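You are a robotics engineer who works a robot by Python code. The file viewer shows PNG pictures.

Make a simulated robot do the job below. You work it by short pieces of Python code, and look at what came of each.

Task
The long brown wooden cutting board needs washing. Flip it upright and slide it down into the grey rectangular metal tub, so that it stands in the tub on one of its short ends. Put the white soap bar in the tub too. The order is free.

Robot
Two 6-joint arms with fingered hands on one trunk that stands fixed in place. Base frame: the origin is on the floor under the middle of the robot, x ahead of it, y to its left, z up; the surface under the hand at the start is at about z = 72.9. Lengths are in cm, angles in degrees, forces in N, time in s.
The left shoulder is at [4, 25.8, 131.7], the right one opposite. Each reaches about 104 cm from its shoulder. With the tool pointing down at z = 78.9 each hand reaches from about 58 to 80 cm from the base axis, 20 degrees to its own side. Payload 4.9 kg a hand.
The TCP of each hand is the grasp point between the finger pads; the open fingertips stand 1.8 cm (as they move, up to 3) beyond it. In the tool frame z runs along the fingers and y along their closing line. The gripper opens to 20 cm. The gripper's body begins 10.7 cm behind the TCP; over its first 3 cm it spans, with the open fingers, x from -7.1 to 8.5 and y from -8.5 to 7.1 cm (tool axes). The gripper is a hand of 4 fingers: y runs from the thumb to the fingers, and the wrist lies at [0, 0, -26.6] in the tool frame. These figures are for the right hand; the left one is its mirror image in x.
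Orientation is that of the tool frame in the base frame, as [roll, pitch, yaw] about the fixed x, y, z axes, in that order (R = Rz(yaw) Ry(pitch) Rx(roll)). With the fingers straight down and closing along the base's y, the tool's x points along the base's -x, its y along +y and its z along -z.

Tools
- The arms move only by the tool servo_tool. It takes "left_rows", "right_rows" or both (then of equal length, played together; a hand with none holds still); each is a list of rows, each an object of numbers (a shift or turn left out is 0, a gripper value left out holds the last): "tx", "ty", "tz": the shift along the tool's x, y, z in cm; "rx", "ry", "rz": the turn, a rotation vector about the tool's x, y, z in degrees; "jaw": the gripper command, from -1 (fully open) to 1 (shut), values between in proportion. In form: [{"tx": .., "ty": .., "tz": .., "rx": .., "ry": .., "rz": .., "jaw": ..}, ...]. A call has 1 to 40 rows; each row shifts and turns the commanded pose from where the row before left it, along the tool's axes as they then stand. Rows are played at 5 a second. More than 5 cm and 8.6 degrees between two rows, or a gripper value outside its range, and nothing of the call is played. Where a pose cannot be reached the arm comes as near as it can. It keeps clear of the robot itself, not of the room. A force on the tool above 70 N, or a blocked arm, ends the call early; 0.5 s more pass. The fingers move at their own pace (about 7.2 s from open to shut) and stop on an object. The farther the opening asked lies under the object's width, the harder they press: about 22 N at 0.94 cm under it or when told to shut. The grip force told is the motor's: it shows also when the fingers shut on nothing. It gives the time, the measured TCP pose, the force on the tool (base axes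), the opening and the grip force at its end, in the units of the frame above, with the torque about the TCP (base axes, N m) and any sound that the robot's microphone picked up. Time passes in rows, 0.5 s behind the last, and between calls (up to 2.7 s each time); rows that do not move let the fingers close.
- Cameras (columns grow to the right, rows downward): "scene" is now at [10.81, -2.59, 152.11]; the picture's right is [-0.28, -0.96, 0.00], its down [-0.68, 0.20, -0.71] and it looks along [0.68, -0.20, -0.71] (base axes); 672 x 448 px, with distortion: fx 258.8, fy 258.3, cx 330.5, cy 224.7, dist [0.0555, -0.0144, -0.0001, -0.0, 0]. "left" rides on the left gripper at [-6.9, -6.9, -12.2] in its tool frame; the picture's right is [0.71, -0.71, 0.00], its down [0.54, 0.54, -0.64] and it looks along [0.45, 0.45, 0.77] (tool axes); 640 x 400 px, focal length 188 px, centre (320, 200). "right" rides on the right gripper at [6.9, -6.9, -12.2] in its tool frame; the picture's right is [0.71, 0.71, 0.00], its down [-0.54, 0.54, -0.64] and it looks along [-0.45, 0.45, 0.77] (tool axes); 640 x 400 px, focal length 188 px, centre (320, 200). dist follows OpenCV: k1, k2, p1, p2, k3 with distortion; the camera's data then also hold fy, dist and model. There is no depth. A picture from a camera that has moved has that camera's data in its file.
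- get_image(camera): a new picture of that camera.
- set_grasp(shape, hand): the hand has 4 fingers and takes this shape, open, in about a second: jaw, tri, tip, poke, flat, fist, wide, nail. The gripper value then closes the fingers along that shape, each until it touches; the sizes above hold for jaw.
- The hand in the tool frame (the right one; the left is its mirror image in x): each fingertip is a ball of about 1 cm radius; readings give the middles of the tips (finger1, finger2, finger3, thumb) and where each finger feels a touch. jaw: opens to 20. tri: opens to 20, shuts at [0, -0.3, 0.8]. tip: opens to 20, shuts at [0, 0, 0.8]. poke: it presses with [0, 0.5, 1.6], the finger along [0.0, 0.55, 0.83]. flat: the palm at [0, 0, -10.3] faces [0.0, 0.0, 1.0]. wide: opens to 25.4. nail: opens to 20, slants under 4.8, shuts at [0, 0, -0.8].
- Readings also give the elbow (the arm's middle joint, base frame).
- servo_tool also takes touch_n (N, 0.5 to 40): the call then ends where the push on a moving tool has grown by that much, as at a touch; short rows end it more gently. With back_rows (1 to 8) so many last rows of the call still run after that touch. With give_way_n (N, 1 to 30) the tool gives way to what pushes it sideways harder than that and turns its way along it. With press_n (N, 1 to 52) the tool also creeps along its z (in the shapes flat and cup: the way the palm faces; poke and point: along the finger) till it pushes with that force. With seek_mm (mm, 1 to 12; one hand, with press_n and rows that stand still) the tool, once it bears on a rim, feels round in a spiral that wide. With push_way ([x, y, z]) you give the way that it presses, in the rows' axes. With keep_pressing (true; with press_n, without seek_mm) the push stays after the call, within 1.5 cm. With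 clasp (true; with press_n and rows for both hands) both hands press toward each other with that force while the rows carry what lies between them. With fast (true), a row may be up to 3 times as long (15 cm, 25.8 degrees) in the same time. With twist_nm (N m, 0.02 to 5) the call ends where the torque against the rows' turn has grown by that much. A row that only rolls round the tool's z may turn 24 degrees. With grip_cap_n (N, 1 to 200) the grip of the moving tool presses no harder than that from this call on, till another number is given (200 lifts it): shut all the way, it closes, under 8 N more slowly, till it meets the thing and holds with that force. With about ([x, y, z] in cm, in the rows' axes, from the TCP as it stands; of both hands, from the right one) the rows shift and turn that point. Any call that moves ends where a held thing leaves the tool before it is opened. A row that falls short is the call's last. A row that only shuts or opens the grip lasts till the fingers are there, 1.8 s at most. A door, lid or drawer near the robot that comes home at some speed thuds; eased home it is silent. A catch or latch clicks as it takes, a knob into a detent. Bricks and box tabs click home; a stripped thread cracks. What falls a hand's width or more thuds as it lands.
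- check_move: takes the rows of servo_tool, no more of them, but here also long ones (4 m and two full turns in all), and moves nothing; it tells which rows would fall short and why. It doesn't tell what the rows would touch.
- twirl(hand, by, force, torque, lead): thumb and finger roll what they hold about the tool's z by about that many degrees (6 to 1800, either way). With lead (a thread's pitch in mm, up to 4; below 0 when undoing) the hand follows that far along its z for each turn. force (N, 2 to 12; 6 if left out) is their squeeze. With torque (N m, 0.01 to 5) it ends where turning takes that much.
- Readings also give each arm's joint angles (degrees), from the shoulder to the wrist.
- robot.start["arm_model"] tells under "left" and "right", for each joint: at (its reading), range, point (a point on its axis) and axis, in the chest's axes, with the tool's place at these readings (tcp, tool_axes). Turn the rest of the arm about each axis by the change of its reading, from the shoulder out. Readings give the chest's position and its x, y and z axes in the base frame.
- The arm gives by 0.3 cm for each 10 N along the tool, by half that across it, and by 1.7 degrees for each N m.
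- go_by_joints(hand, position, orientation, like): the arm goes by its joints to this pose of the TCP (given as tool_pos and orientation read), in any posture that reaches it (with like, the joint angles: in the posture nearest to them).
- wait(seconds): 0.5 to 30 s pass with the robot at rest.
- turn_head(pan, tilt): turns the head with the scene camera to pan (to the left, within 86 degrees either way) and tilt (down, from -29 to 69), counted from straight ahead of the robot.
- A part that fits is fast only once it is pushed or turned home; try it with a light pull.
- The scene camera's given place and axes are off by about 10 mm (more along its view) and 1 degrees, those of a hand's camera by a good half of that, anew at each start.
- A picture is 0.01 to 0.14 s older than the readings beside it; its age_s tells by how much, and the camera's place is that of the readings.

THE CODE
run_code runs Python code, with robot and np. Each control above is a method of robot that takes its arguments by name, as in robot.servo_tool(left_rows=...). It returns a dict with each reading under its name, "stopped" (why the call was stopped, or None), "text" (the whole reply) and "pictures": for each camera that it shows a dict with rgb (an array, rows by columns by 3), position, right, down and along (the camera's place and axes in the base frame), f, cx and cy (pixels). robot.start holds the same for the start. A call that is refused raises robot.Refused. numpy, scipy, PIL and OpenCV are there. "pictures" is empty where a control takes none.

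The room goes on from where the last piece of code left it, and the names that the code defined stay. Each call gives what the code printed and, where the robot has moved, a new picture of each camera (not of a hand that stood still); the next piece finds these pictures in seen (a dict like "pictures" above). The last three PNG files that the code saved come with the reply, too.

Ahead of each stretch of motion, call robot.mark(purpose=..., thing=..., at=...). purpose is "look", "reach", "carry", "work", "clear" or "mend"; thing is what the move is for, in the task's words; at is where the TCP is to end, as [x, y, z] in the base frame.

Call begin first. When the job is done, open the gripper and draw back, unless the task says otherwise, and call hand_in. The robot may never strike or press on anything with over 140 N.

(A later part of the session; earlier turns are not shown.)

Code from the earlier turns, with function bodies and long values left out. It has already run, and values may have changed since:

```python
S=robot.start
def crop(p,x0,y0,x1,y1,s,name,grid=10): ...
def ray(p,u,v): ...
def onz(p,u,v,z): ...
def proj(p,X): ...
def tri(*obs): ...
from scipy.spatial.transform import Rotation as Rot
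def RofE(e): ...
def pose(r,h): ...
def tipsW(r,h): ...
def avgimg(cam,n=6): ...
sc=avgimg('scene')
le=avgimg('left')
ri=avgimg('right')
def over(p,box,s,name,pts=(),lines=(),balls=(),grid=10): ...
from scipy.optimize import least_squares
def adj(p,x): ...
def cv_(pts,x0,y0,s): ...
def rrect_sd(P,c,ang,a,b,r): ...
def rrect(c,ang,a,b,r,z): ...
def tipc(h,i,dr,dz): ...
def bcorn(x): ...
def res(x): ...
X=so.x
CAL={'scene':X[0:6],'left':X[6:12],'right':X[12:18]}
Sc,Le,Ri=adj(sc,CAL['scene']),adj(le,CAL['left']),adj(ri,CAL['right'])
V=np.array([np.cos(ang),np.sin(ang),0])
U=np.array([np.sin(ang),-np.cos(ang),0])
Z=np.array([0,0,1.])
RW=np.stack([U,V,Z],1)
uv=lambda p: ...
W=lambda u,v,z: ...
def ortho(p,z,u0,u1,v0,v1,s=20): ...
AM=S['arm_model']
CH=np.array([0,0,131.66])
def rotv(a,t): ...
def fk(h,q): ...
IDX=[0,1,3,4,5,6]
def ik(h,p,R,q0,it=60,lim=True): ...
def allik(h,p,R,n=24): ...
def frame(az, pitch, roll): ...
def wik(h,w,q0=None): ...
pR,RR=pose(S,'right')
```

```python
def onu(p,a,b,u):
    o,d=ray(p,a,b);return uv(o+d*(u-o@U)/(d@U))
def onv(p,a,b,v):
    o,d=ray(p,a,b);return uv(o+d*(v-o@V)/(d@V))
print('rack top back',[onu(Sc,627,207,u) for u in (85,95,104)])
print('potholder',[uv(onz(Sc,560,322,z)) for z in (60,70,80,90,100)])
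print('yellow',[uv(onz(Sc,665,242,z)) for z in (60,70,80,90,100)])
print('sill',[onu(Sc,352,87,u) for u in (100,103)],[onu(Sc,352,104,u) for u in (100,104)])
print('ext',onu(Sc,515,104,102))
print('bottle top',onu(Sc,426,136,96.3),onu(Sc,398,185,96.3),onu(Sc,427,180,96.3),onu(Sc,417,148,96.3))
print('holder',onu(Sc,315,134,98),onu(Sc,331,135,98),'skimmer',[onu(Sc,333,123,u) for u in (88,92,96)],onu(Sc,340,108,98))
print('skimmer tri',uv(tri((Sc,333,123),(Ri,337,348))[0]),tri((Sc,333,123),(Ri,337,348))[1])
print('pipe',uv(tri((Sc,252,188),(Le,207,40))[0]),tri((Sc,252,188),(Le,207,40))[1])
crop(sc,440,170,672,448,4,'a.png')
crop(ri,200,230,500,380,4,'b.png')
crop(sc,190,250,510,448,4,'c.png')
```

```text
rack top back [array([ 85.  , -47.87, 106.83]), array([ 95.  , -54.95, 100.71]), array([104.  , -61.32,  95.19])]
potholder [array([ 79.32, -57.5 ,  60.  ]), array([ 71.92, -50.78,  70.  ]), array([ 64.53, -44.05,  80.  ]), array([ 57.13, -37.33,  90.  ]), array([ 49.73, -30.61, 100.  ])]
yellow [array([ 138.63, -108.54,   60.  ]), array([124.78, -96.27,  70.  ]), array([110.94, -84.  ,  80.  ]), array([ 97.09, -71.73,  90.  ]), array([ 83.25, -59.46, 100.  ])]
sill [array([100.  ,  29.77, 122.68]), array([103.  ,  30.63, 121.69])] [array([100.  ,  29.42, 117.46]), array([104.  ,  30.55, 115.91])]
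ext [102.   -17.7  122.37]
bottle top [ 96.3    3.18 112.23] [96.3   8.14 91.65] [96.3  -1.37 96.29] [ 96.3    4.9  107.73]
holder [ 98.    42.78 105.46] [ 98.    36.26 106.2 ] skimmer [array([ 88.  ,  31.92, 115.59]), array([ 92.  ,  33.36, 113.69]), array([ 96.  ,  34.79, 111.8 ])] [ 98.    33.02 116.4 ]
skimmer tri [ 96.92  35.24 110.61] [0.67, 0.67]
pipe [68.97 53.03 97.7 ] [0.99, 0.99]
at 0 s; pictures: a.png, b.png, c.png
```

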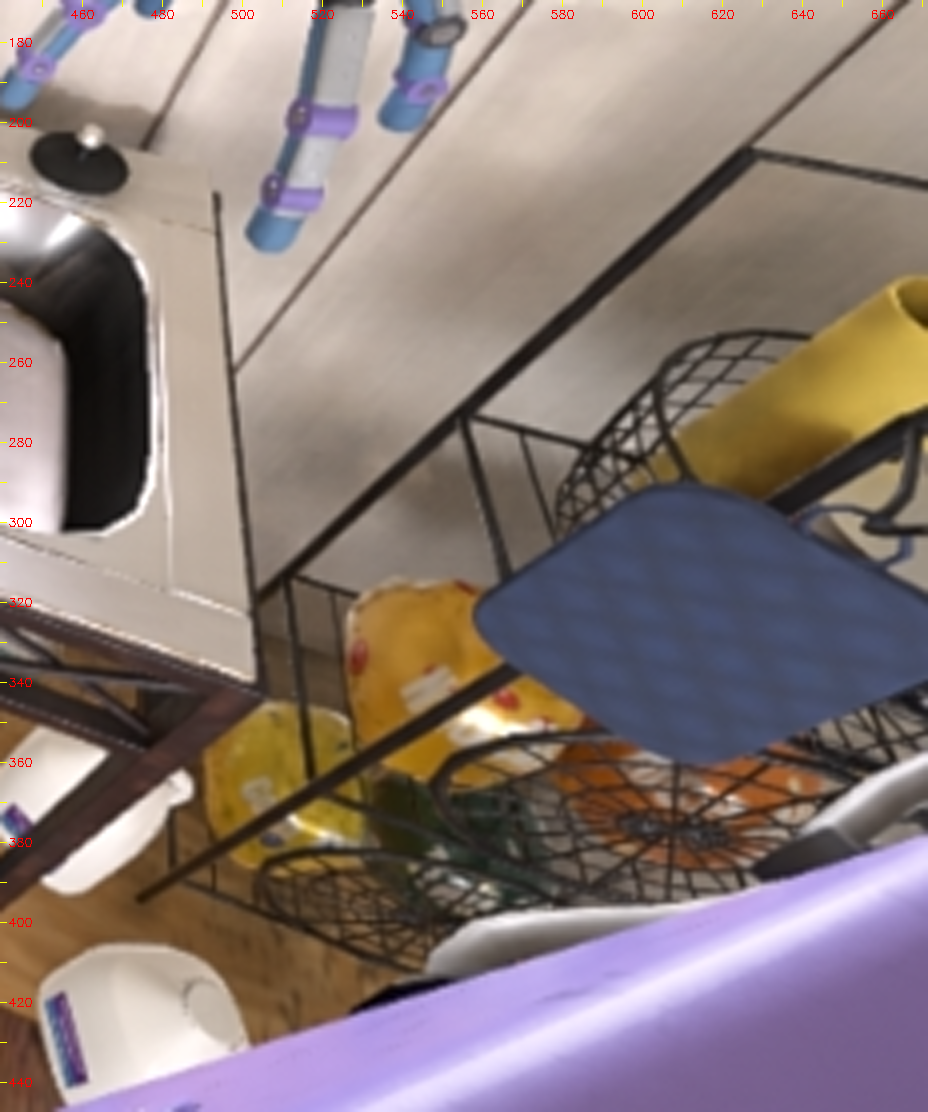

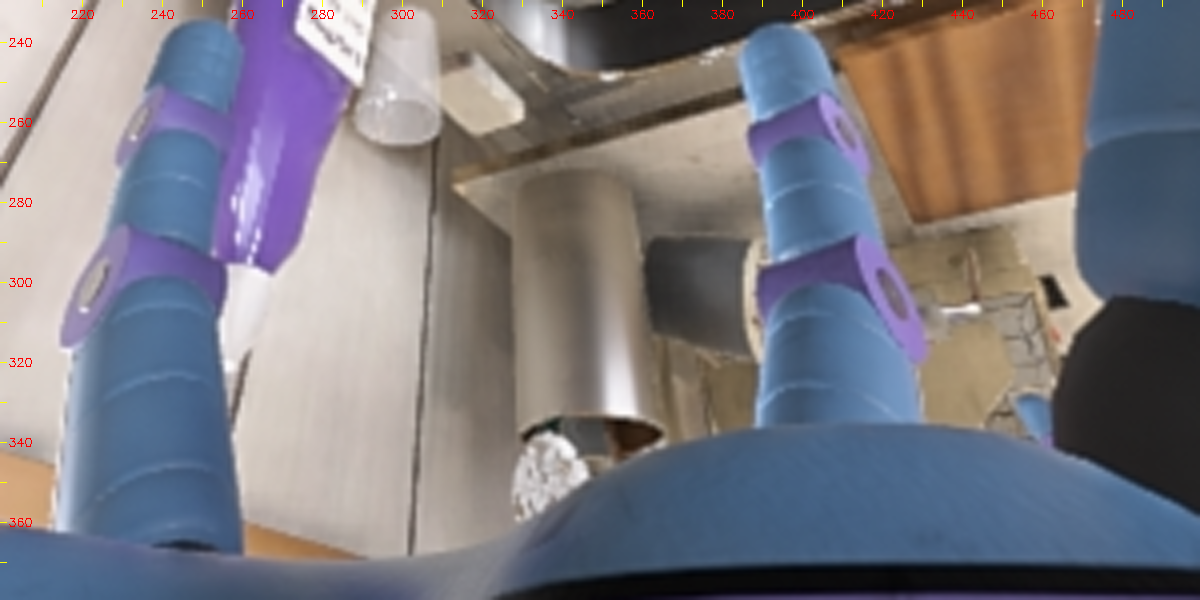

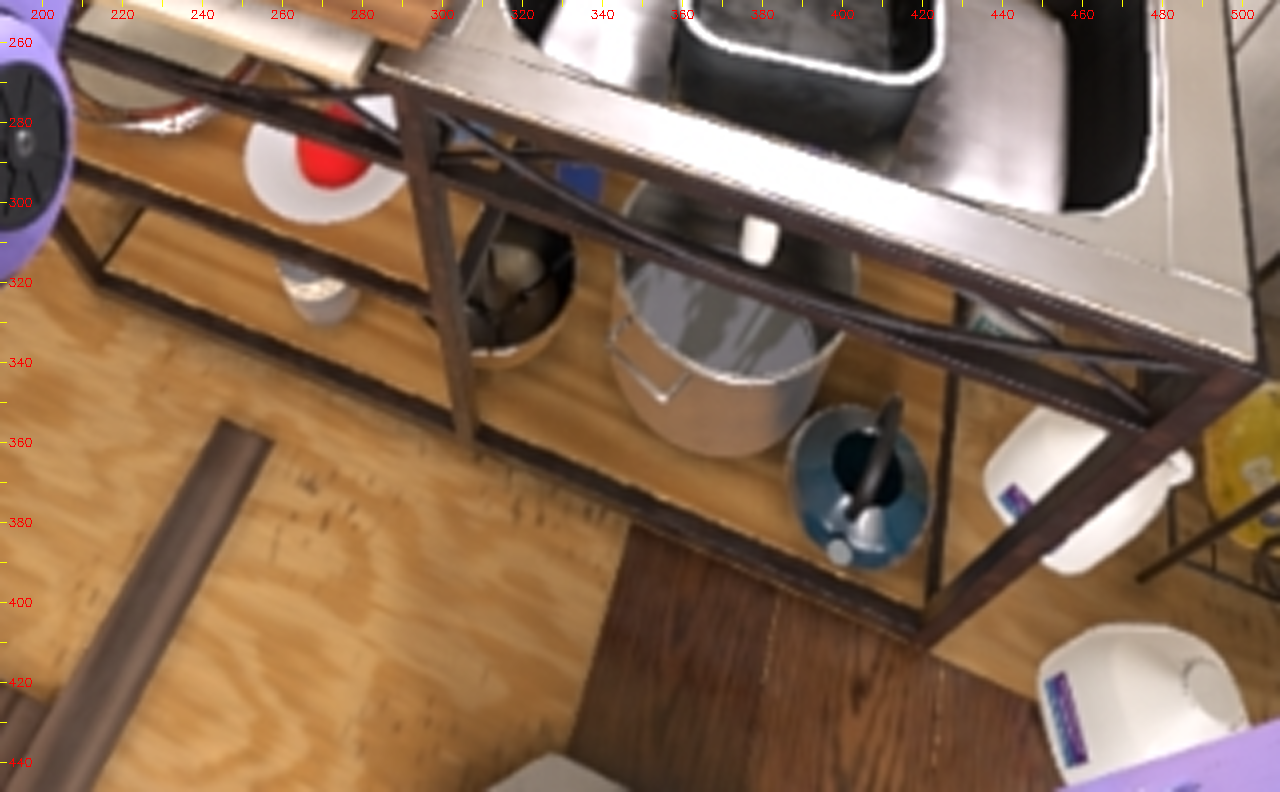

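```python
print('rack foot',uv(onz(Sc,474,394,0)))
for n,ob in dict(stove_end=[(Sc,235.5,202),(Le,212,115),(Ri,442,292)],se2=[(Sc,235.5,202),(Le,212,115)],bend=[(Sc,252,189),(Le,219,80),(Ri,443,306)],reg=[(Sc,257,184.5),(Le,206,38)],reg2=[(Sc,257,184.5),(Ri,432,307)]).items():
    a,b=tri(*ob);print(n,uv(a),b)
for z in (90,92,94,96): print(z,uv(onz(Le,206,38,z)),uv(onz(Le,219,80,z)),uv(onz(Le,212,115,z)),uv(onz(Sc,257,184.5,z)),uv(onz(Sc,235.5,202,z)))
print('stove corner',uv(onz(Le,221,146,95)),uv(onz(Le,221,146,88)))
crop(le,100,0,300,190,5,'a.png')
crop(sc,215,150,305,215,12,'b.png',5)
crop(ri,410,275,480,345,12,'c.png',5)
```

```text
rack foot [ 66.7  -50.72   0.  ]
stove_end [65.28 60.19 92.14] [0.24, 0.27, 0.16]
se2 [65.2  60.02 92.49] [0.22, 0.22]
bend [66.89 52.96 98.81] [0.27, 0.35, 0.11]
reg [69.05 51.64 99.49] [0.23, 0.23]
reg2 [70.16 52.84 98.5 ] [0.07, 0.07]
90 [71.53 55.03 90.  ] [67.76 57.2  90.  ] [65.24 61.76 90.  ] [79.41 60.45 90.  ] [67.43 62.06 90.  ]
92 [71.03 54.27 92.  ] [67.51 56.3  92.  ] [65.16 60.56 92.  ] [77.21 58.64 92.  ] [65.61 60.2  92.  ]
94 [70.53 53.52 94.  ] [67.26 55.39 94.  ] [65.07 59.35 94.  ] [75.01 56.83 94.  ] [63.8  58.34 94.  ]
96 [70.02 52.76 96.  ] [67.   54.49 96.  ] [64.99 58.15 96.  ] [72.81 55.03 96.  ] [61.99 56.48 96.  ]
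stove corner [61.63 61.09 95.  ] [60.98 65.95 88.  ]
at 0 s; pictures: a.png, b.png, c.png
```

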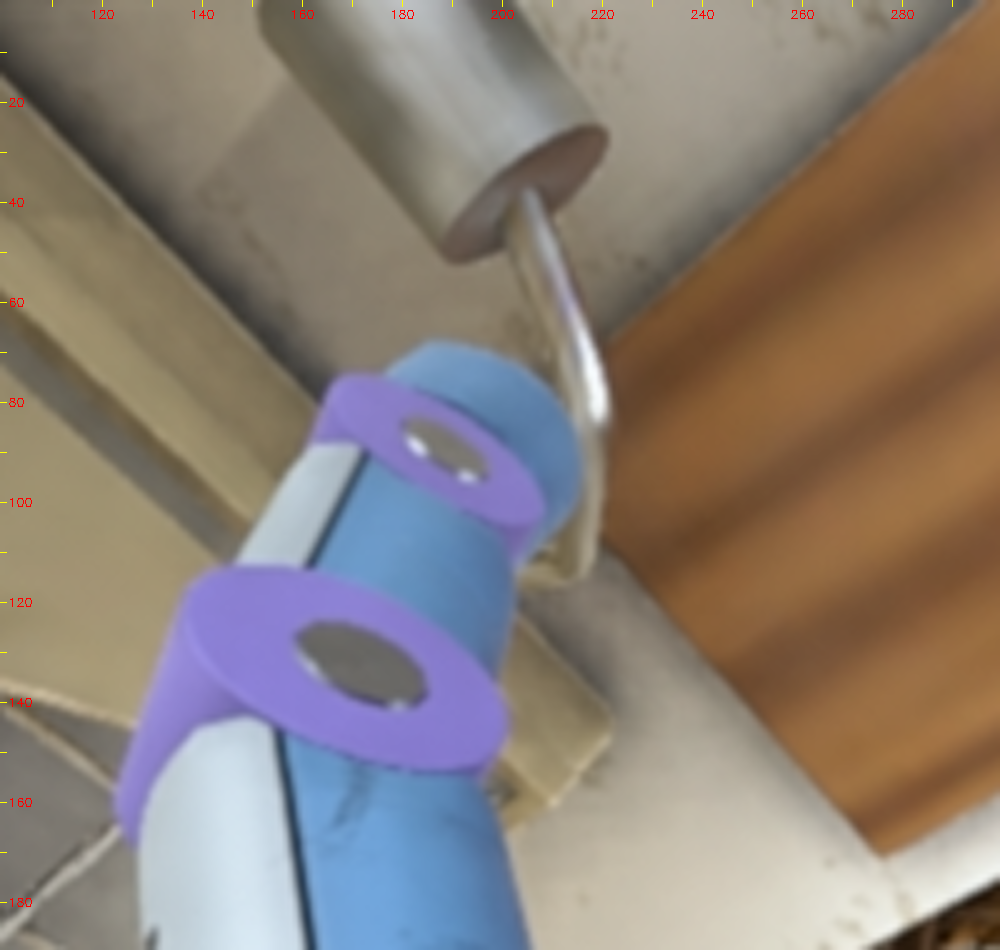

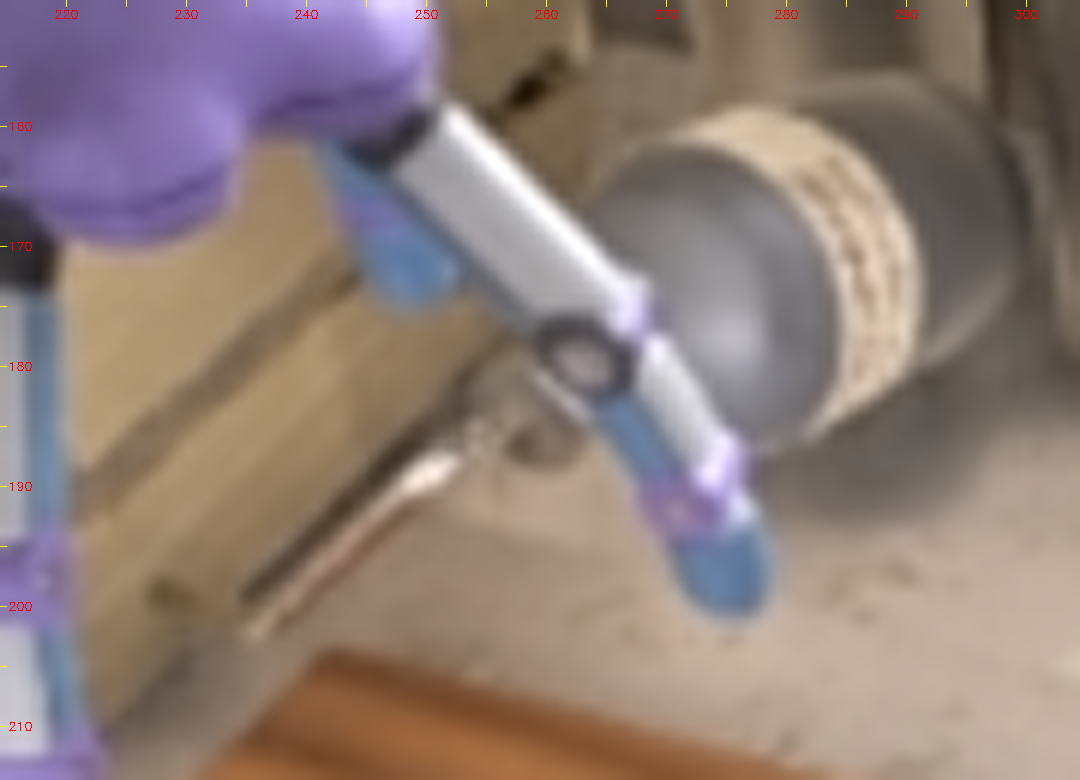

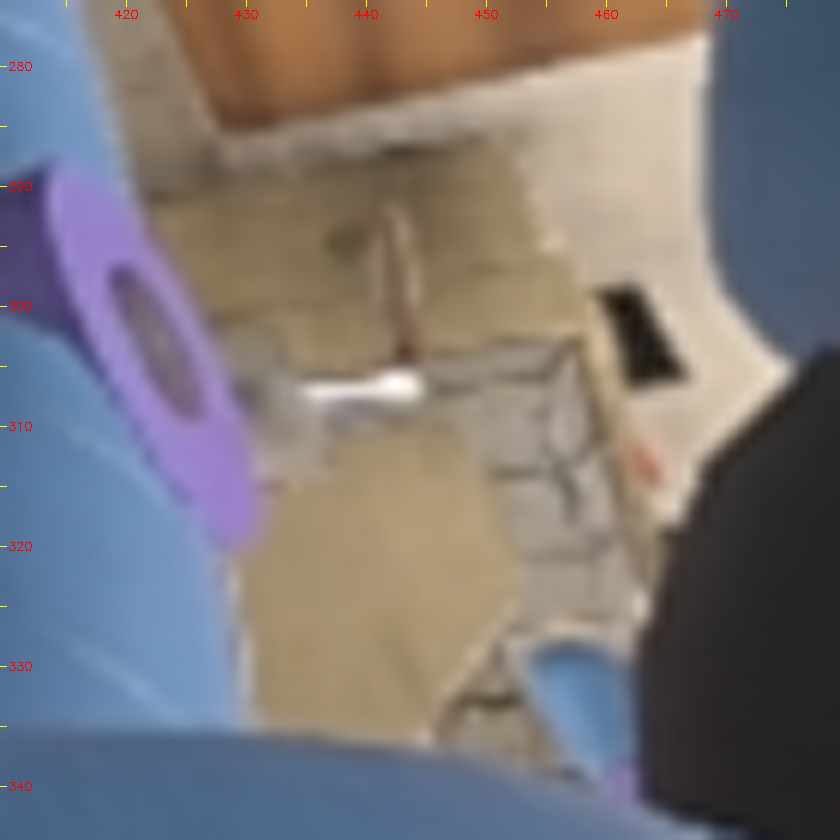

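```python
def board_frame(az,pitch):
    # columns: width dir (right of az), length dir (hand -> far end), normal (up when flat)
    l=np.array([np.cos(np.radians(az))*np.cos(np.radians(pitch)),np.sin(np.radians(az))*np.cos(np.radians(pitch)),-np.sin(np.radians(pitch))])
    w=np.array([np.sin(np.radians(az)),-np.cos(np.radians(az)),0]);return np.stack([w,l,np.cross(w,l)],1)
TC=np.array([*X[27:29],0]);TA=np.array([np.cos(np.radians(X[29])),np.sin(np.radians(X[29])),0]);TB=np.cross(Z,TA)
T_=lambda a,b,z:TC+a*TA+b*TB+z*Z
for delta in (-15,0,15,30):
    G=board_frame(0,0).T@frame(-delta,0,-135)
    print('delta',delta)
    for pit,b,zf in [(80,-6,73.6),(88,-6,73.6),(80,0,80),(80,3,91),(70,3,80),(60,6,80),(60,6,91),(45,6,85),(45,6,91),(30,6,91)]:
        Bf=board_frame(58.8,pit);p=T_(0,b,zf)+Bf@[-3,-26.7,0]
        q,e=ik('right',p,Bf@G,[22,30,0,103,110,-130,60],lim=False)
        print('  ',pit,b,zf,q.round(0),round(e,1),'wrist',p-26.6*(Bf@G)[:,2])
```

```text
delta -15
   80 -6 73.6 [  28.   44.    0.   88.  140. -168.   71.] 2.7 wrist [ 56.33 -55.05 125.2 ]
   88 -6 73.6 [  35.   33.    0.   87.  128. -172.   75.] 9.8 wrist [ 60.1  -48.83 125.96]
   80 0 80 [  39.   36.    0.   88.  138. -170.   79.] 9.5 wrist [ 59.44 -49.91 131.6 ]
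   80 3 91 [  55.   31.    0.   84.  136. -170.   84.] 17.8 wrist [ 60.99 -47.34 142.6 ]
   70 3 80 [  32.   44.    0.   89.  170. -187.   94.] 0.8 wrist [ 56.42 -54.89 129.23]
   60 6 80 [  24.   52.    0.   87.  139. -138.   45.] 0.0 wrist [ 53.68 -59.4  125.37]
   60 6 91 [  36.   53.    0.   88.  164. -164.   75.] 0.0 wrist [ 53.68 -59.4  136.37]
   45 6 85 [   8.   70.    0.   83.  152. -111.   12.] 0.0 wrist [ 48.06 -68.68 122.05]
   45 6 91 [  11.   74.    0.   84.  158. -114.   17.] 0.0 wrist [ 48.06 -68.68 128.05]
   30 6 91 [  -4.   77.    0.   74.  173. -106.  -10.] 0.0 wrist [ 43.75 -75.81 117.2 ]
delta 0
   80 -6 73.6 [  17.   54.    0.  103.  117. -136.   51.] 0.0 wrist [ 50.36 -51.61 126.09]
   88 -6 73.6 [  26.   37.    0.  101.  124. -170.   76.] 2.8 wrist [ 54.19 -45.29 126.87]
   80 0 80 [  31.   40.    0.  102.  143. -177.   89.] 2.1 wrist [ 53.47 -46.48 132.49]
   80 3 91 [  47.   34.    0.   99.  133. -170.   85.] 12.2 wrist [ 55.02 -43.91 143.49]
   70 3 80 [  21.   55.    0.  103.  122. -130.   51.] 0.0 wrist [ 50.37 -51.59 130.09]
   60 6 80 [  6.  72.   0. 103. 124. -94.  26.] 0.0 wrist [ 47.56 -56.22 126.16]
   60 6 91 [  20.   72.    0.  103.  134. -111.   40.] 0.0 wrist [ 47.56 -56.22 137.16]
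   45 6 85 [-22. 101.   0.  98. 151. -50. -14.] 7.4 wrist [ 41.84 -65.67 122.69]
   45 6 91 [-18. 107.   0.  98. 154. -52. -11.] 8.2 wrist [ 41.84 -65.67 128.69]
   30 6 91 [-32.  99.   0.  87. 186. -58. -45.] 8.8 wrist [ 37.45 -72.91 117.65]
delta 15
   80 -6 73.6 [  0.  74.   0. 116.  97. -97.  42.] 0.0 wrist [ 44.55 -47.91 125.2 ]
   88 -6 73.6 [  16.   41.    0.  114.   97. -146.   59.] 0.0 wrist [ 48.32 -41.69 125.96]
   80 0 80 [  21.   47.    0.  115.  107. -142.   63.] 0.0 wrist [ 47.66 -42.78 131.6 ]
   80 3 91 [  40.   37.    0.  113.  127. -170.   86.] 6.3 wrist [ 49.21 -40.21 142.6 ]
   70 3 80 [  4.  76.   0. 116. 104. -89.  41.] 0.0 wrist [ 44.64 -47.76 129.23]
   60 6 80 [-12.  96.   0. 115. 106. -50.  27.] 4.3 wrist [ 41.91 -52.27 125.37]
   60 6 91 [ -0. 103.   0. 115. 119. -59.  29.] 4.3 wrist [ 41.91 -52.27 136.37]
   45 6 85 [-14.  91.   0. 108. 115. -42.  12.] 11.3 wrist [ 36.29 -61.55 122.05]
   45 6 91 [ -4.  92.   0. 112. 113. -50.  23.] 13.4 wrist [ 36.29 -61.55 128.05]
   30 6 91 [-22.  87.   0.  95. 118. -27.  -0.] 19.8 wrist [ 31.97 -68.67 117.2 ]
delta 30
   80 -6 73.6 [-19. 101.   0. 126.  75. -60.  55.] 3.8 wrist [ 39.31 -44.19 122.58]
   88 -6 73.6 [   6.   46.    0.  125.   72. -123.   49.] 0.0 wrist [ 42.88 -38.29 123.31]
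   80 0 80 [  10.   54.    0.  126.   83. -119.   55.] 0.0 wrist [ 42.41 -39.06 128.98]
   80 3 91 [  32.   37.    0.  124.  125. -180.   95.] 0.2 wrist [ 43.96 -36.49 139.98]
   70 3 80 [-13. 102.   0. 127.  80. -54.  54.] 3.8 wrist [ 39.63 -43.66 126.74]
   60 6 80 [-13.  91.   0. 125.  80. -50.  46.] 8.4 wrist [ 37.11 -47.81 123.07]
   60 6 91 [ -1. 104.   0. 127.  93. -52.  47.] 9.0 wrist [ 37.11 -47.81 134.07]
   45 6 85 [ -9.  73.   0. 120.  89. -49.  28.] 17.4 wrist [ 31.77 -56.62 120.17]
   45 6 91 [  4.  74.   0. 120.  93. -66.  39.] 15.7 wrist [ 31.77 -56.62 126.17]
   30 6 91 [-29.  85.   0.  94. 181. -23. -67.] 14.7 wrist [ 27.68 -63.38 115.87]
at 0 s; pictures: none, as the robot has not moved
```

```python
def rotN(a,t):
    a=np.array(a,float);n=np.linalg.norm(a)
    if n<1e-9: return np.tile(np.eye(3),(len(t),1,1))
    a=a/n;K=np.array([[0,-a[2],a[1]],[a[2],0,-a[0]],[-a[1],a[0],0]]);t=np.radians(t)[:,None,None]
    return np.eye(3)+np.sin(t)*K+(1-np.cos(t))*(K@K)
def orth(R):
    U_,_,Vt=np.linalg.svd(R);return U_@Vt
TAX={h:orth(np.array(AM[h]['tool_axes']).T) for h in AM}
def fkN(h,Q):
    m=AM[h];N=len(Q);R=np.tile(np.eye(3),(N,1,1));t=np.zeros((N,3));pts=[]
    for i in range(7):
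        p=np.array(m['point'][i]);pts.append(R@p+t+CH)
        if i==2: continue
        Ri=rotN(m['axis'][i],Q[:,i]-m['at'][i]);t=np.einsum('nij,nj->ni',R,p-Ri@p)+t;R=R@Ri
    return R@np.array(m['tcp'])+t+CH,R@TAX[h],np.stack(pts,1)
def tipz(r): return -10.9+np.sqrt(12.8**2-(r-5.8)**2)
def hand_sph(h,rs=(11,11,11,11),tips=None):
    s=[];mx=1 if h=='right' else -1
    for k,(d,r) in enumerate(zip([(mx,0),(0,1),(-mx,0),(0,-1)],rs)):
        b=np.array([5.8*d[0],5.8*d[1],-10.9]);t=np.array([r*d[0],r*d[1],tipz(r)]) if tips is None else np.array(tips[k])
        for f,rad in ((1,1.07),(0.85,1.3),(0.68,1.25),(0.52,1.5),(0.33,1.4),(0.15,1.4)): s.append([*(b+f*(t-b)),rad])
    for a in range(0,360,45): s.append([5.2*np.cos(np.radians(a)),5.2*np.sin(np.radians(a)),-12.7,2.1])
    s+=[[0,0,-16,5.7],[0,0,-21,4],[0,0,-26.6,6],[mx*7,-7,-12.8,2.7],[mx*5.5,-5.5,-15.5,2]]
    return np.array(s)
def sbox(P,lo,hi):
    lo=np.array(lo,float);hi=np.array(hi,float);q=np.abs(P-(lo+hi)/2)-(hi-lo)/2
    return np.linalg.norm(np.maximum(q,0),axis=-1)+np.minimum(q.max(-1),0)
def comb(a,b):
    return np.hypot(np.maximum(a,0),np.maximum(b,0))+np.minimum(np.maximum(a,b),0)
def scap(P,a,b,r):
    a=np.array(a,float);b=np.array(b,float);t=np.clip((P-a)@(b-a)/((b-a)@(b-a)),0,1)
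    return np.linalg.norm(P-a-t[...,None]*(b-a),axis=-1)-r
TUB=dict(c=uv(TC)[:2],ang=X[29]+37.1)
def env(Pw):
    P=Pw@RW;z=P[...,2];D={}
    D['wall']=105.5-P[...,0]
    D['sill']=sbox(P,(99,-40,113),(110,36,200))
    out=rrect_sd(P,np.array([75,3.5]),0,25,30.5,0);bas=rrect_sd(P,np.array([72.5,3.7]),0,17.3,24.6,7.5)
    D['sink']=np.minimum(comb(np.maximum(out,-bas),z-86.3),comb(out,z-73.5))
    D['table']=np.minimum(sbox(P,(48.5,34.8,85.3),(106,140,87.4)),sbox(P,(50,34,0),(106,140,86)))
    D['tub']=comb(np.abs(rrect_sd(P,TUB['c'],TUB['ang'],12.83,9.58,4.08))-0.45,z-89.1)
    D['cup']=comb(np.hypot(P[...,0]-96.2,P[...,1]-13.6)-(2+np.clip((z-86.3)/8.3,0,1)),z-94.6)
    D['bottle']=np.minimum(sbox(P,(93,-1.8,86),(100,8.3,102)),scap(P,(96.3,3.2,100),(96.3,3.2,110),3.3))
    D['plug']=sbox(P,(91,-20,86),(100,-11,90.5))
    D['holder']=np.minimum(scap(P,(98.5,43,88),(98.5,43,103),6.5),scap(P,(95.5,35,111),(98,33,116),5))
    D['gas']=np.minimum(np.minimum(scap(P,(65.3,60.2,92),(66.9,53,98.8),0.6),scap(P,(68.5,52.5,99),(76,52.5,97.5),1.8)),scap(P,(81,53,96),(93,53,93),5.3))
    D['stove']=np.minimum(sbox(P,(56,63,87),(100,125,97)),sbox(P,(66,62,87),(100,125,125)))
    D['rack']=sbox(P,(58,-100,0),(106,-47,125))
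    return D
def body(h,Q,hs):
    p,R,pts=fkN(h,Q)
    P=p[:,None]+np.einsum('nij,kj->nki',R,hs[:,:3]);rad=list(hs[:,3]);ex=[]
    for f,r in ((0,7.5),(0.3,6),(0.55,4.5),(0.8,5)): ex.append(pts[:,3]+f*(pts[:,5]-pts[:,3]));rad.append(r)
    return np.concatenate([P,np.stack(ex,1)],1),np.array(rad),p,R,pts
def clear(h,Q,hs):
    P,rad,*_=body(h,Q,hs);D=env(P)
    return {k:round(float((d-rad).min()),1) for k,d in D.items() if (d-rad).min()<8}
def show(h,Q,hs,step=3):
    P,rad,p,R,pts=body(h,Q,hs);D=env(P);ks=list(D);M=np.stack([(D[k]-rad).min(1) for k in ks],1)
    for i in sorted(set(list(range(0,len(Q),step))+[len(Q)-1])):
        z=R[i][:,2];print(i,Q[i].round(0),uv(p[i]).round(1),'az %.0f pit %.0f'%(np.degrees(np.arctan2(z[1],z[0])),-np.degrees(np.arcsin(np.clip(z[2],-1,1)))),ks[M[i].argmin()],round(M[i].min(),1))
q0=np.array(S['right_joint angles'])
Rs=frame(-37.1,53,0)
ppre=W(86,23.3,98.5)
q1,e=ik('right',ppre,Rs,[50,0,0,50,0,-80,-120]);print(q1,e)
Q=q0+np.linspace(0,1,21)[:,None]*(q1-q0)
show('right',Q,hand_sph('right'),2)
```

```text
[  43.59   -2.3     0.     69.8     7.16 -100.13 -114.49] 4.0507575257527584e-05
0 [ -9. 116.   0. 101. -93.  91.  96.] [ 72.2 -14.8 112.1] az -109 pit 90 sill 15.1
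2 [ -4. 104.   0.  98. -83.  72.  75.] [ 77.7  -7.7 113.1] az 35 pit 64 bottle 8.4
4 [  1.  92.   0.  95. -73.  52.  54.] [ 83.8  -2.3 117.7] az 30 pit 38 sill 4.8
6 [  6.  80.   0.  92. -63.  33.  33.] [ 90.1  -0.6 123.7] az 22 pit 14 sill -2.1
8 [ 12.  68.   0.  89. -53.  14.  12.] [ 96.2  -2.4 128. ] az 10 pit -5 sill -6.4
10 [ 17.  57.   0.  86. -43.  -5.  -9.] [101.4  -6.  128.2] az -8 pit -15 sill -6.8
12 [ 22.  45.   0.  82. -33. -24. -30.] [104.8  -8.2 123.7] az -27 pit -13 sill -6.6
14 [ 28.  33.   0.  79. -23. -43. -51.] [105.5  -6.4 115.8] az -39 pit -1 sill -6.7
16 [ 33.  21.   0.  76. -13. -62. -72.] [102.7   0.4 107.2] az -44 pit 17 sill -2.9
18 [ 38.   9.   0.  73.  -3. -81. -93.] [ 96.1  11.1 100.8] az -43 pit 36 bottle -1.2
20 [  44.   -2.    0.   70.    7. -100. -114.] [86.  23.3 98.5] az -37 pit 53 sink 6.0
at 0 s; pictures: none, as the robot has not moved
```

```python
from scipy.interpolate import BSpline, CubicSpline, PchipInterpolator
import time
def basis(n,t):
    kn=np.r_[[0]*3,np.linspace(0,1,n-2),[1]*3];return BSpline(kn,np.eye(n),3)(t)
def selfd(h,P,rad):
    return np.minimum(sbox(P,(-16,-19,60),(15,19,140)),sbox(P,(-12,-12,138),(15,12,170)))-rad
def optpath(h,qa,qb,hsf,n=8,N=30,marg=6,wj=0.25,wr=22,init=None,extra=None,margs={}):
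    t=np.linspace(0,1,N);Bm=basis(n,t);rg=np.array(AM[h]['range'])
    g=np.linalg.lstsq(Bm,t,rcond=None)[0]
    C0=qa+g[:,None]*(qb-qa) if init is None else np.linalg.lstsq(Bm,np.array([np.interp(t,np.linspace(0,1,len(init)),c) for c in np.array(init).T]).T,rcond=None)[0]
    C0[0]=qa;C0[-1]=qb
    def mk(x):
        C=C0.copy();C[1:-1][:,IDX]=x.reshape(n-2,6);return C
    P,rad,*_=body(h,np.array([qa,qb]),hsf);D=env(P)
    mg={k:np.minimum(margs.get(k,marg),np.minimum((d[0]-rad).min()+t*35,(d[1]-rad).min()+(1-t)*35))[:,None] for k,d in D.items()}
    def f(x):
        Q=Bm@mk(x);P,rad,p,R,pts=body(h,Q,hsf);D=env(P)
        r=[np.diff(p,axis=0).ravel(),wr/1.414*np.diff(R,axis=0).ravel(),wj*np.diff(Q,axis=0).ravel(),3*np.diff(p,2,axis=0).ravel(),2*wj*np.diff(Q,2,axis=0).ravel()]
        for k,d in D.items(): r.append(3*np.maximum(mg[k]-(d-rad),0).max(1))
        r.append(3*np.maximum(8-selfd(h,P[:,:-4],rad[:-4]),0).max(1))
        r.append(2*np.maximum(np.minimum(rg[:,0]+4,np.minimum(qa,qb))-Q,0)[:,IDX].ravel());r.append(2*np.maximum(Q-np.maximum(rg[:,1]-4,np.maximum(qa,qb)),0)[:,IDX].ravel())
        if extra: r+=extra(t,Q,p,R,pts)
        return np.concatenate(r)
    s=least_squares(f,C0[1:-1][:,IDX].ravel(),max_nfev=40)
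    return basis(n,np.linspace(0,1,201))@mk(s.x)
def ease(n,a=0.2,b=0.2):
    t=(np.arange(n)+0.5)/n;v=np.minimum(1,np.minimum(t/a if a else 1+0*t,(1-t)/b if b else 1+0*t));v=0.1+0.9*np.sin(v*np.pi/2)
    return np.cumsum(v)/v.sum()
def retime(h,Q,dp=3.5,dr=7,dq=11,n=None,a=0.2,b=0.2):
    p,R,_=fkN(h,Q)
    c=np.stack([np.linalg.norm(np.diff(p,axis=0),axis=1)/dp,np.degrees(Rot.from_matrix(np.swapaxes(R[:-1],1,2)@R[1:]).magnitude())/dr,np.abs(np.diff(Q,axis=0)).max(1)/dq])
    s=np.r_[0,np.cumsum((c**4).sum(0)**0.25)]
    if n is None:
        n=int(np.ceil(s[-1]))
        while np.diff(np.r_[0,ease(n,a,b)]).max()*s[-1]>1:n+=1
    u=np.interp(ease(n,a,b)*s[-1],s,np.arange(len(Q)))
    return np.stack([np.interp(u,np.arange(len(Q)),Q[:,j]) for j in range(7)],1)
def mkrows(p0,R0,ps,Rs_,jaw=None):
    rows=[]
    for i,(p,R) in enumerate(zip(ps,Rs_)):
        t=R0.T@(p-p0);r=Rot.from_matrix(R0.T@R).as_rotvec(degrees=True)
        d=dict(zip(('tx','ty','tz','rx','ry','rz'),[round(float(x),3) for x in (*t,*r)]))
        if jaw is not None: d['jaw']=float(jaw if np.isscalar(jaw) else jaw[i])
        rows.append(d);p0,R0=p,R
    return rows
J=lambda gap:1-gap/10
t0=time.time()
Qd=optpath('right',q0,q1,hand_sph('right'),margs=dict(sill=10,bottle=8,wall=10))
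print(time.time()-t0)
Q1=retime('right',Qd);show('right',Q1,hand_sph('right'),1)
p_,R_,pts_=fkN('right',Q1);print(uv(pts_[::3,3]))
rows1=mkrows(pR,RR,p_,R_)
print(robot.check_move(right_rows=rows1)['text'])
```

```text
2.6371009349823
0 [-10. 115.   0. 101. -92.  89.  96.] [ 72.4 -14.5 111.9] az 47 pit 89 sill 15.1
1 [-10. 115.   0. 101. -91.  87.  94.] [ 72.6 -13.7 111.5] az 49 pit 87 bottle 14.7
2 [-11. 115.   0. 100. -88.  84.  92.] [ 72.9 -12.6 111. ] az 50 pit 84 bottle 13.4
3 [-12. 114.   0. 100. -84.  80.  89.] [ 73.3 -11.2 110.3] az 50 pit 81 bottle 12.0
4 [-13. 114.   0.  99. -79.  75.  86.] [ 73.8  -9.6 109.5] az 50 pit 76 bottle 10.6
5 [-14. 113.   0.  99. -74.  69.  82.] [ 74.2  -7.8 108.6] az 50 pit 71 bottle 9.3
6 [-16. 112.   0.  99. -69.  63.  77.] [ 74.7  -5.9 107.6] az 50 pit 66 bottle 8.5
7 [-18. 110.   0.  98. -63.  57.  71.] [ 75.   -4.1 106.7] az 49 pit 60 bottle 8.1
8 [-20. 109.   0.  99. -56.  50.  65.] [ 75.3  -2.3 105.8] az 47 pit 55 bottle 8.2
9 [-21. 107.   0. 100. -50.  44.  59.] [ 75.3  -0.6 104.9] az 46 pit 49 tub 8.7
10 [-23. 104.   0. 101. -43.  37.  51.] [ 75.3   1.  104.1] az 44 pit 44 tub 7.1
11 [-24. 102.   0. 102. -37.  30.  43.] [ 75.1   2.4 103.3] az 41 pit 39 tub 6.1
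12 [-25.  99.   0. 104. -30.  23.  35.] [ 74.9   3.5 102.7] az 38 pit 34 tub 5.9
13 [-26.  95.   0. 107. -24.  17.  26.] [ 74.7   4.2 102.2] az 35 pit 29 tub 6.0
14 [-26.  90.   0. 109. -17.  10.  17.] [ 74.6   4.8 101.8] az 31 pit 26 tub 6.1
15 [-26.  86.   0. 111. -11.   4.   7.] [ 74.4   5.1 101.5] az 27 pit 22 tub 6.2
16 [-25.  80.   0. 113.  -5.  -2.  -3.] [ 74.3   5.4 101.4] az 22 pit 20 tub 6.0
17 [-24.  74.   0. 115.   0.  -9. -13.] [ 74.2   5.7 101.3] az 18 pit 18 tub 6.0
18 [-22.  68.   0. 117.   5. -15. -23.] [ 74.1   6.  101.2] az 14 pit 16 tub 6.1
19 [-20.  61.   0. 119.  10. -22. -33.] [ 74.1   6.4 101.2] az 10 pit 16 tub 6.3
20 [-17.  54.   0. 120.  14. -29. -44.] [ 74.1   7.  101.3] az 6 pit 16 tub 6.7
21 [-14.  46.   0. 121.  17. -36. -54.] [ 74.3   7.8 101.3] az 3 pit 17 tub 7.3
22 [-10.  38.   0. 121.  20. -45. -64.] [ 74.7   8.9 101.3] az -0 pit 19 tub 7.8
23 [ -6.  31.   0. 121.  21. -53. -73.] [ 75.2  10.2 101.3] az -3 pit 21 tub 7.8
24 [ -1.  23.   0. 119.  22. -61. -81.] [ 75.8  11.7 101.2] az -6 pit 24 tub 7.4
25 [  4.  17.   0. 117.  22. -69. -88.] [ 76.5  13.4 101. ] az -8 pit 27 tub 7.3
26 [  9.  12.   0. 113.  21. -76. -94.] [ 77.3  15.  100.7] az -10 pit 31 tub 7.1
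27 [ 14.   7.   0. 109.  19. -82. -99.] [ 78.2  16.6 100.3] az -12 pit 35 tub 6.9
28 [  19.    4.    0.  104.   17.  -88. -103.] [79.4 18.  99.8] az -15 pit 39 tub 6.3
29 [  24.    2.    0.   99.   15.  -92. -106.] [80.6 19.3 99.4] az -19 pit 43 tub 5.9
30 [  29.    0.    0.   92.   13.  -95. -109.] [81.9 20.4 99. ] az -23 pit 46 tub 5.9
31 [  33.   -1.    0.   86.   11.  -97. -111.] [83.1 21.4 98.8] az -27 pit 48 sink 6.1
32 [  37.   -2.    0.   80.    9.  -99. -112.] [84.2 22.2 98.6] az -31 pit 50 sink 6.0
33 [  40.   -2.    0.   75.    8. -100. -113.] [85.1 22.7 98.6] az -34 pit 52 sink 5.9
34 [  42.   -2.    0.   72.    7. -100. -114.] [85.7 23.1 98.5] az -36 pit 53 sink 5.9
35 [  44.   -2.    0.   70.    7. -100. -114.] [86.  23.3 98.5] az -37 pit 53 sink 6.0
[[ 43.79 -41.47 146.94]
 [ 44.32 -41.46 146.07]
 [ 45.25 -41.65 143.91]
 [ 45.87 -42.48 140.43]
 [ 45.28 -44.37 135.27]
 [ 42.53 -46.83 127.61]
 [ 37.72 -47.11 117.3 ]
 [ 32.49 -41.45 105.73]
 [ 29.84 -28.28  97.34]
 [ 31.29 -14.77  96.53]
 [ 35.34  -5.71 100.47]
 [ 39.17  -1.08 105.31]]
every row is in reach
right fingertips at the last pose, as now bent (base frame): [[76.4, -42.3, 98.0], [76.1, -28.3, 91.4], [89.6, -24.9, 98.0], [90.0, -38.8, 104.6]]
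at 0 s; pictures: scene
```

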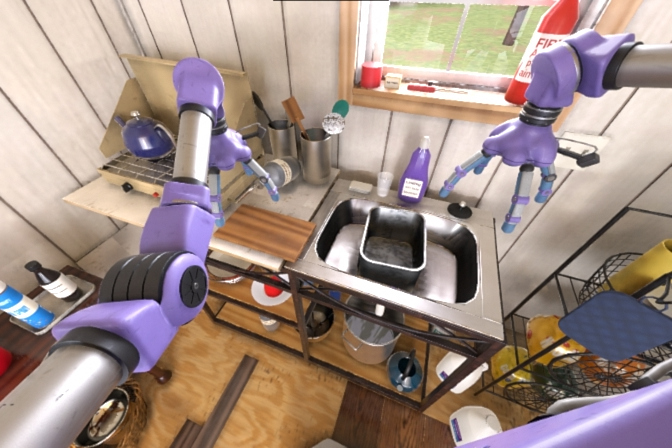

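```python
robot.mark(purpose='look',thing='free room for the right elbow beside the rack',at=list(pR))
r=robot.turn_head(pan=-62,tilt=35)
print(r['text'])
sR=adj(avgimg('scene',3),CAL['scene'])
over(sR,(0,0,672,448),2,'a.png',pts=list(pts_[:27:2,3]),lines=[[W(66.7,-50.7,z) for z in range(0,170,10)]],grid=20)
```

```text
time: 1.5
left_tool_pos: [73.61, 5.44, 107.09]
left_orientation: [179.9, 0.1, 157.2]
left_wrist_force: [-0.3, 0.6, -0.8]
left_torque: [0.02, -0.01, 0.02]
left_finger_gap: 19.98
left_grasp_force: 0.1
left_shape: jaw
left_fingertips: [[-11.01, 0.05, 0.86], [0.02, 11.03, 0.82], [10.99, 0.0, 0.79], [0.03, -11.03, 0.74]]
left_joint angles: [64.2, -18.2, 0.0, 50.9, 58.6, -156.4, 147.2]
left_elbow: [37.3, 13.99, 119.35]
right_tool_pos: [48.7, -55.41, 111.95]
right_orientation: [-180.0, 0.0, 157.3]
right_wrist_force: [0.2, -0.2, 0.0]
right_torque: [0.0, 0.02, -0.01]
right_finger_gap: 19.97
right_grasp_force: 0.0
right_shape: jaw
right_fingertips: [[10.84, 0.0, 0.77], [0.02, 10.98, 0.77], [-10.95, -0.06, 0.79], [-0.04, -10.99, 0.81]]
right_joint angles: [-9.4, 115.6, 0.0, 101.2, -93.4, 90.6, 96.3]
right_elbow: [10.08, -59.57, 146.9]
chest position: [-0.11, 0.03, 131.66]
chest axes: [[1.0, 0.0, 0.0], [0.0, 1.0, 0.0], [0.0, 0.0, 1.0]]
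head pan, tilt: [-62.0, 35.1]
at 2 s; pictures: scene, a.png
```

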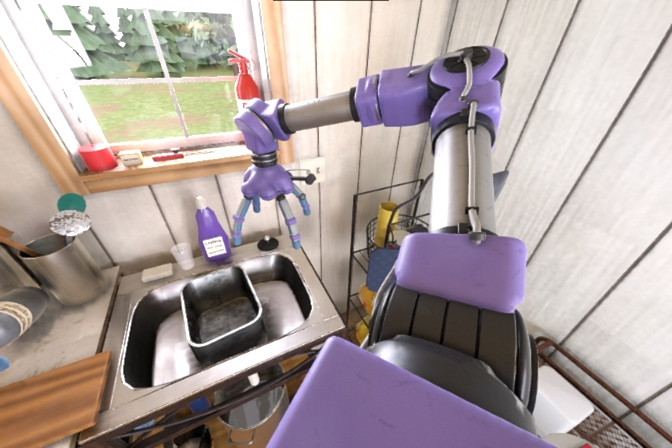

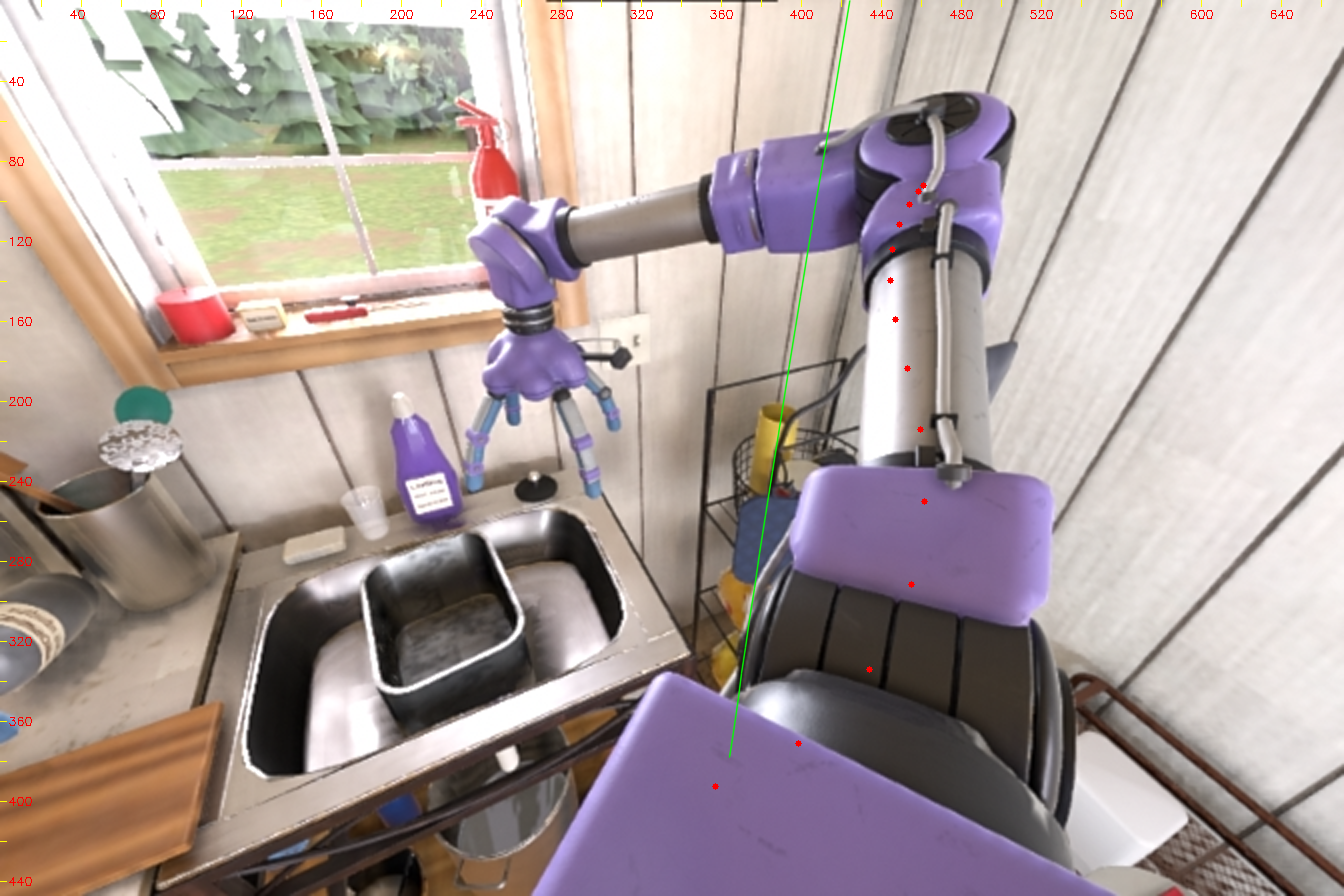

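```python
crop(sR,340,150,540,300,6,'a.png')
crop(sc,560,220,672,420,6,'b.png')
print(sR['position'],uv(sR['position']))
print('rack corner',uv(tri((Sc,627,207),(sR,354,194))[0]))
print('potholder top',uv(tri((Sc,610,291),(sR,372,249))[0]),'yellow',uv(tri((Sc,662,241),(sR,379,203))[0]))
for z in (70,80,90,100,110,120):
    print(z,'grey tip',uv(onz(sR,508,171,z)),'hook',uv(onz(sR,430,173,z)),'hook0',uv(onz(sR,388,225,z)),'basket3',uv(onz(Sc,660,362,z)))
for z in (30,40,50,60,70): print(z,[uv(onz(Sc,a,b,z)) for a,b in [(504,392),(548,368),(590,398),(608,378)]])
print('side wall',onu(sR,452,30,106))
```

```text
[  6.75  -9.94 153.86] [ 11.38  -3.86 153.86]
rack corner [ 91.06 -52.07 103.3 ]
potholder top [ 63.42 -43.49  98.55] yellow [ 91.06 -65.28  95.25]
70 grey tip [ 125.04 -208.37   70.  ] hook [ 148.24 -153.34   70.  ] hook0 [104.47 -83.34  70.  ] basket3 [ 68.51 -73.97  70.  ]
80 grey tip [ 111.49 -183.99   80.  ] hook [ 131.92 -135.51   80.  ] hook0 [ 93.37 -73.86  80.  ] basket3 [ 61.53 -64.42  80.  ]
90 grey tip [  97.94 -159.6    90.  ] hook [ 115.6  -117.69   90.  ] hook0 [ 82.27 -64.39  90.  ] basket3 [ 54.54 -54.87  90.  ]
100 grey tip [  84.38 -135.21  100.  ] hook [ 99.28 -99.86 100.  ] hook0 [ 71.17 -54.91 100.  ] basket3 [ 47.56 -45.32 100.  ]
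110 grey tip [  70.83 -110.83  110.  ] hook [ 82.96 -82.04 110.  ] hook0 [ 60.07 -45.43 110.  ] basket3 [ 40.58 -35.77 110.  ]
120 grey tip [ 57.28 -86.44 120.  ] hook [ 66.64 -64.22 120.  ] hook0 [ 48.97 -35.95 120.  ] basket3 [ 33.6  -26.21 120.  ]
30 [array([ 60.8 , -50.79,  30.  ]), array([ 76.94, -68.49,  30.  ]), array([ 70.68, -81.21,  30.  ]), array([ 81.46, -89.99,  30.  ])]
40 [array([ 56.74, -46.27,  40.  ]), array([ 71.55, -62.52,  40.  ]), array([ 65.81, -74.19,  40.  ]), array([ 75.71, -82.26,  40.  ])]
50 [array([ 52.68, -41.75,  50.  ]), array([ 66.17, -56.55,  50.  ]), array([ 60.94, -67.18,  50.  ]), array([ 69.95, -74.53,  50.  ])]
60 [array([ 48.62, -37.23,  60.  ]), array([ 60.79, -50.58,  60.  ]), array([ 56.07, -60.17,  60.  ]), array([ 64.2 , -66.79,  60.  ])]
70 [array([ 44.56, -32.71,  70.  ]), array([ 55.4 , -44.61,  70.  ]), array([ 51.2 , -53.16,  70.  ]), array([ 58.45, -59.06,  70.  ])]
side wall [106.   -99.83 155.64]
at 2 s; pictures: a.png, b.png
```

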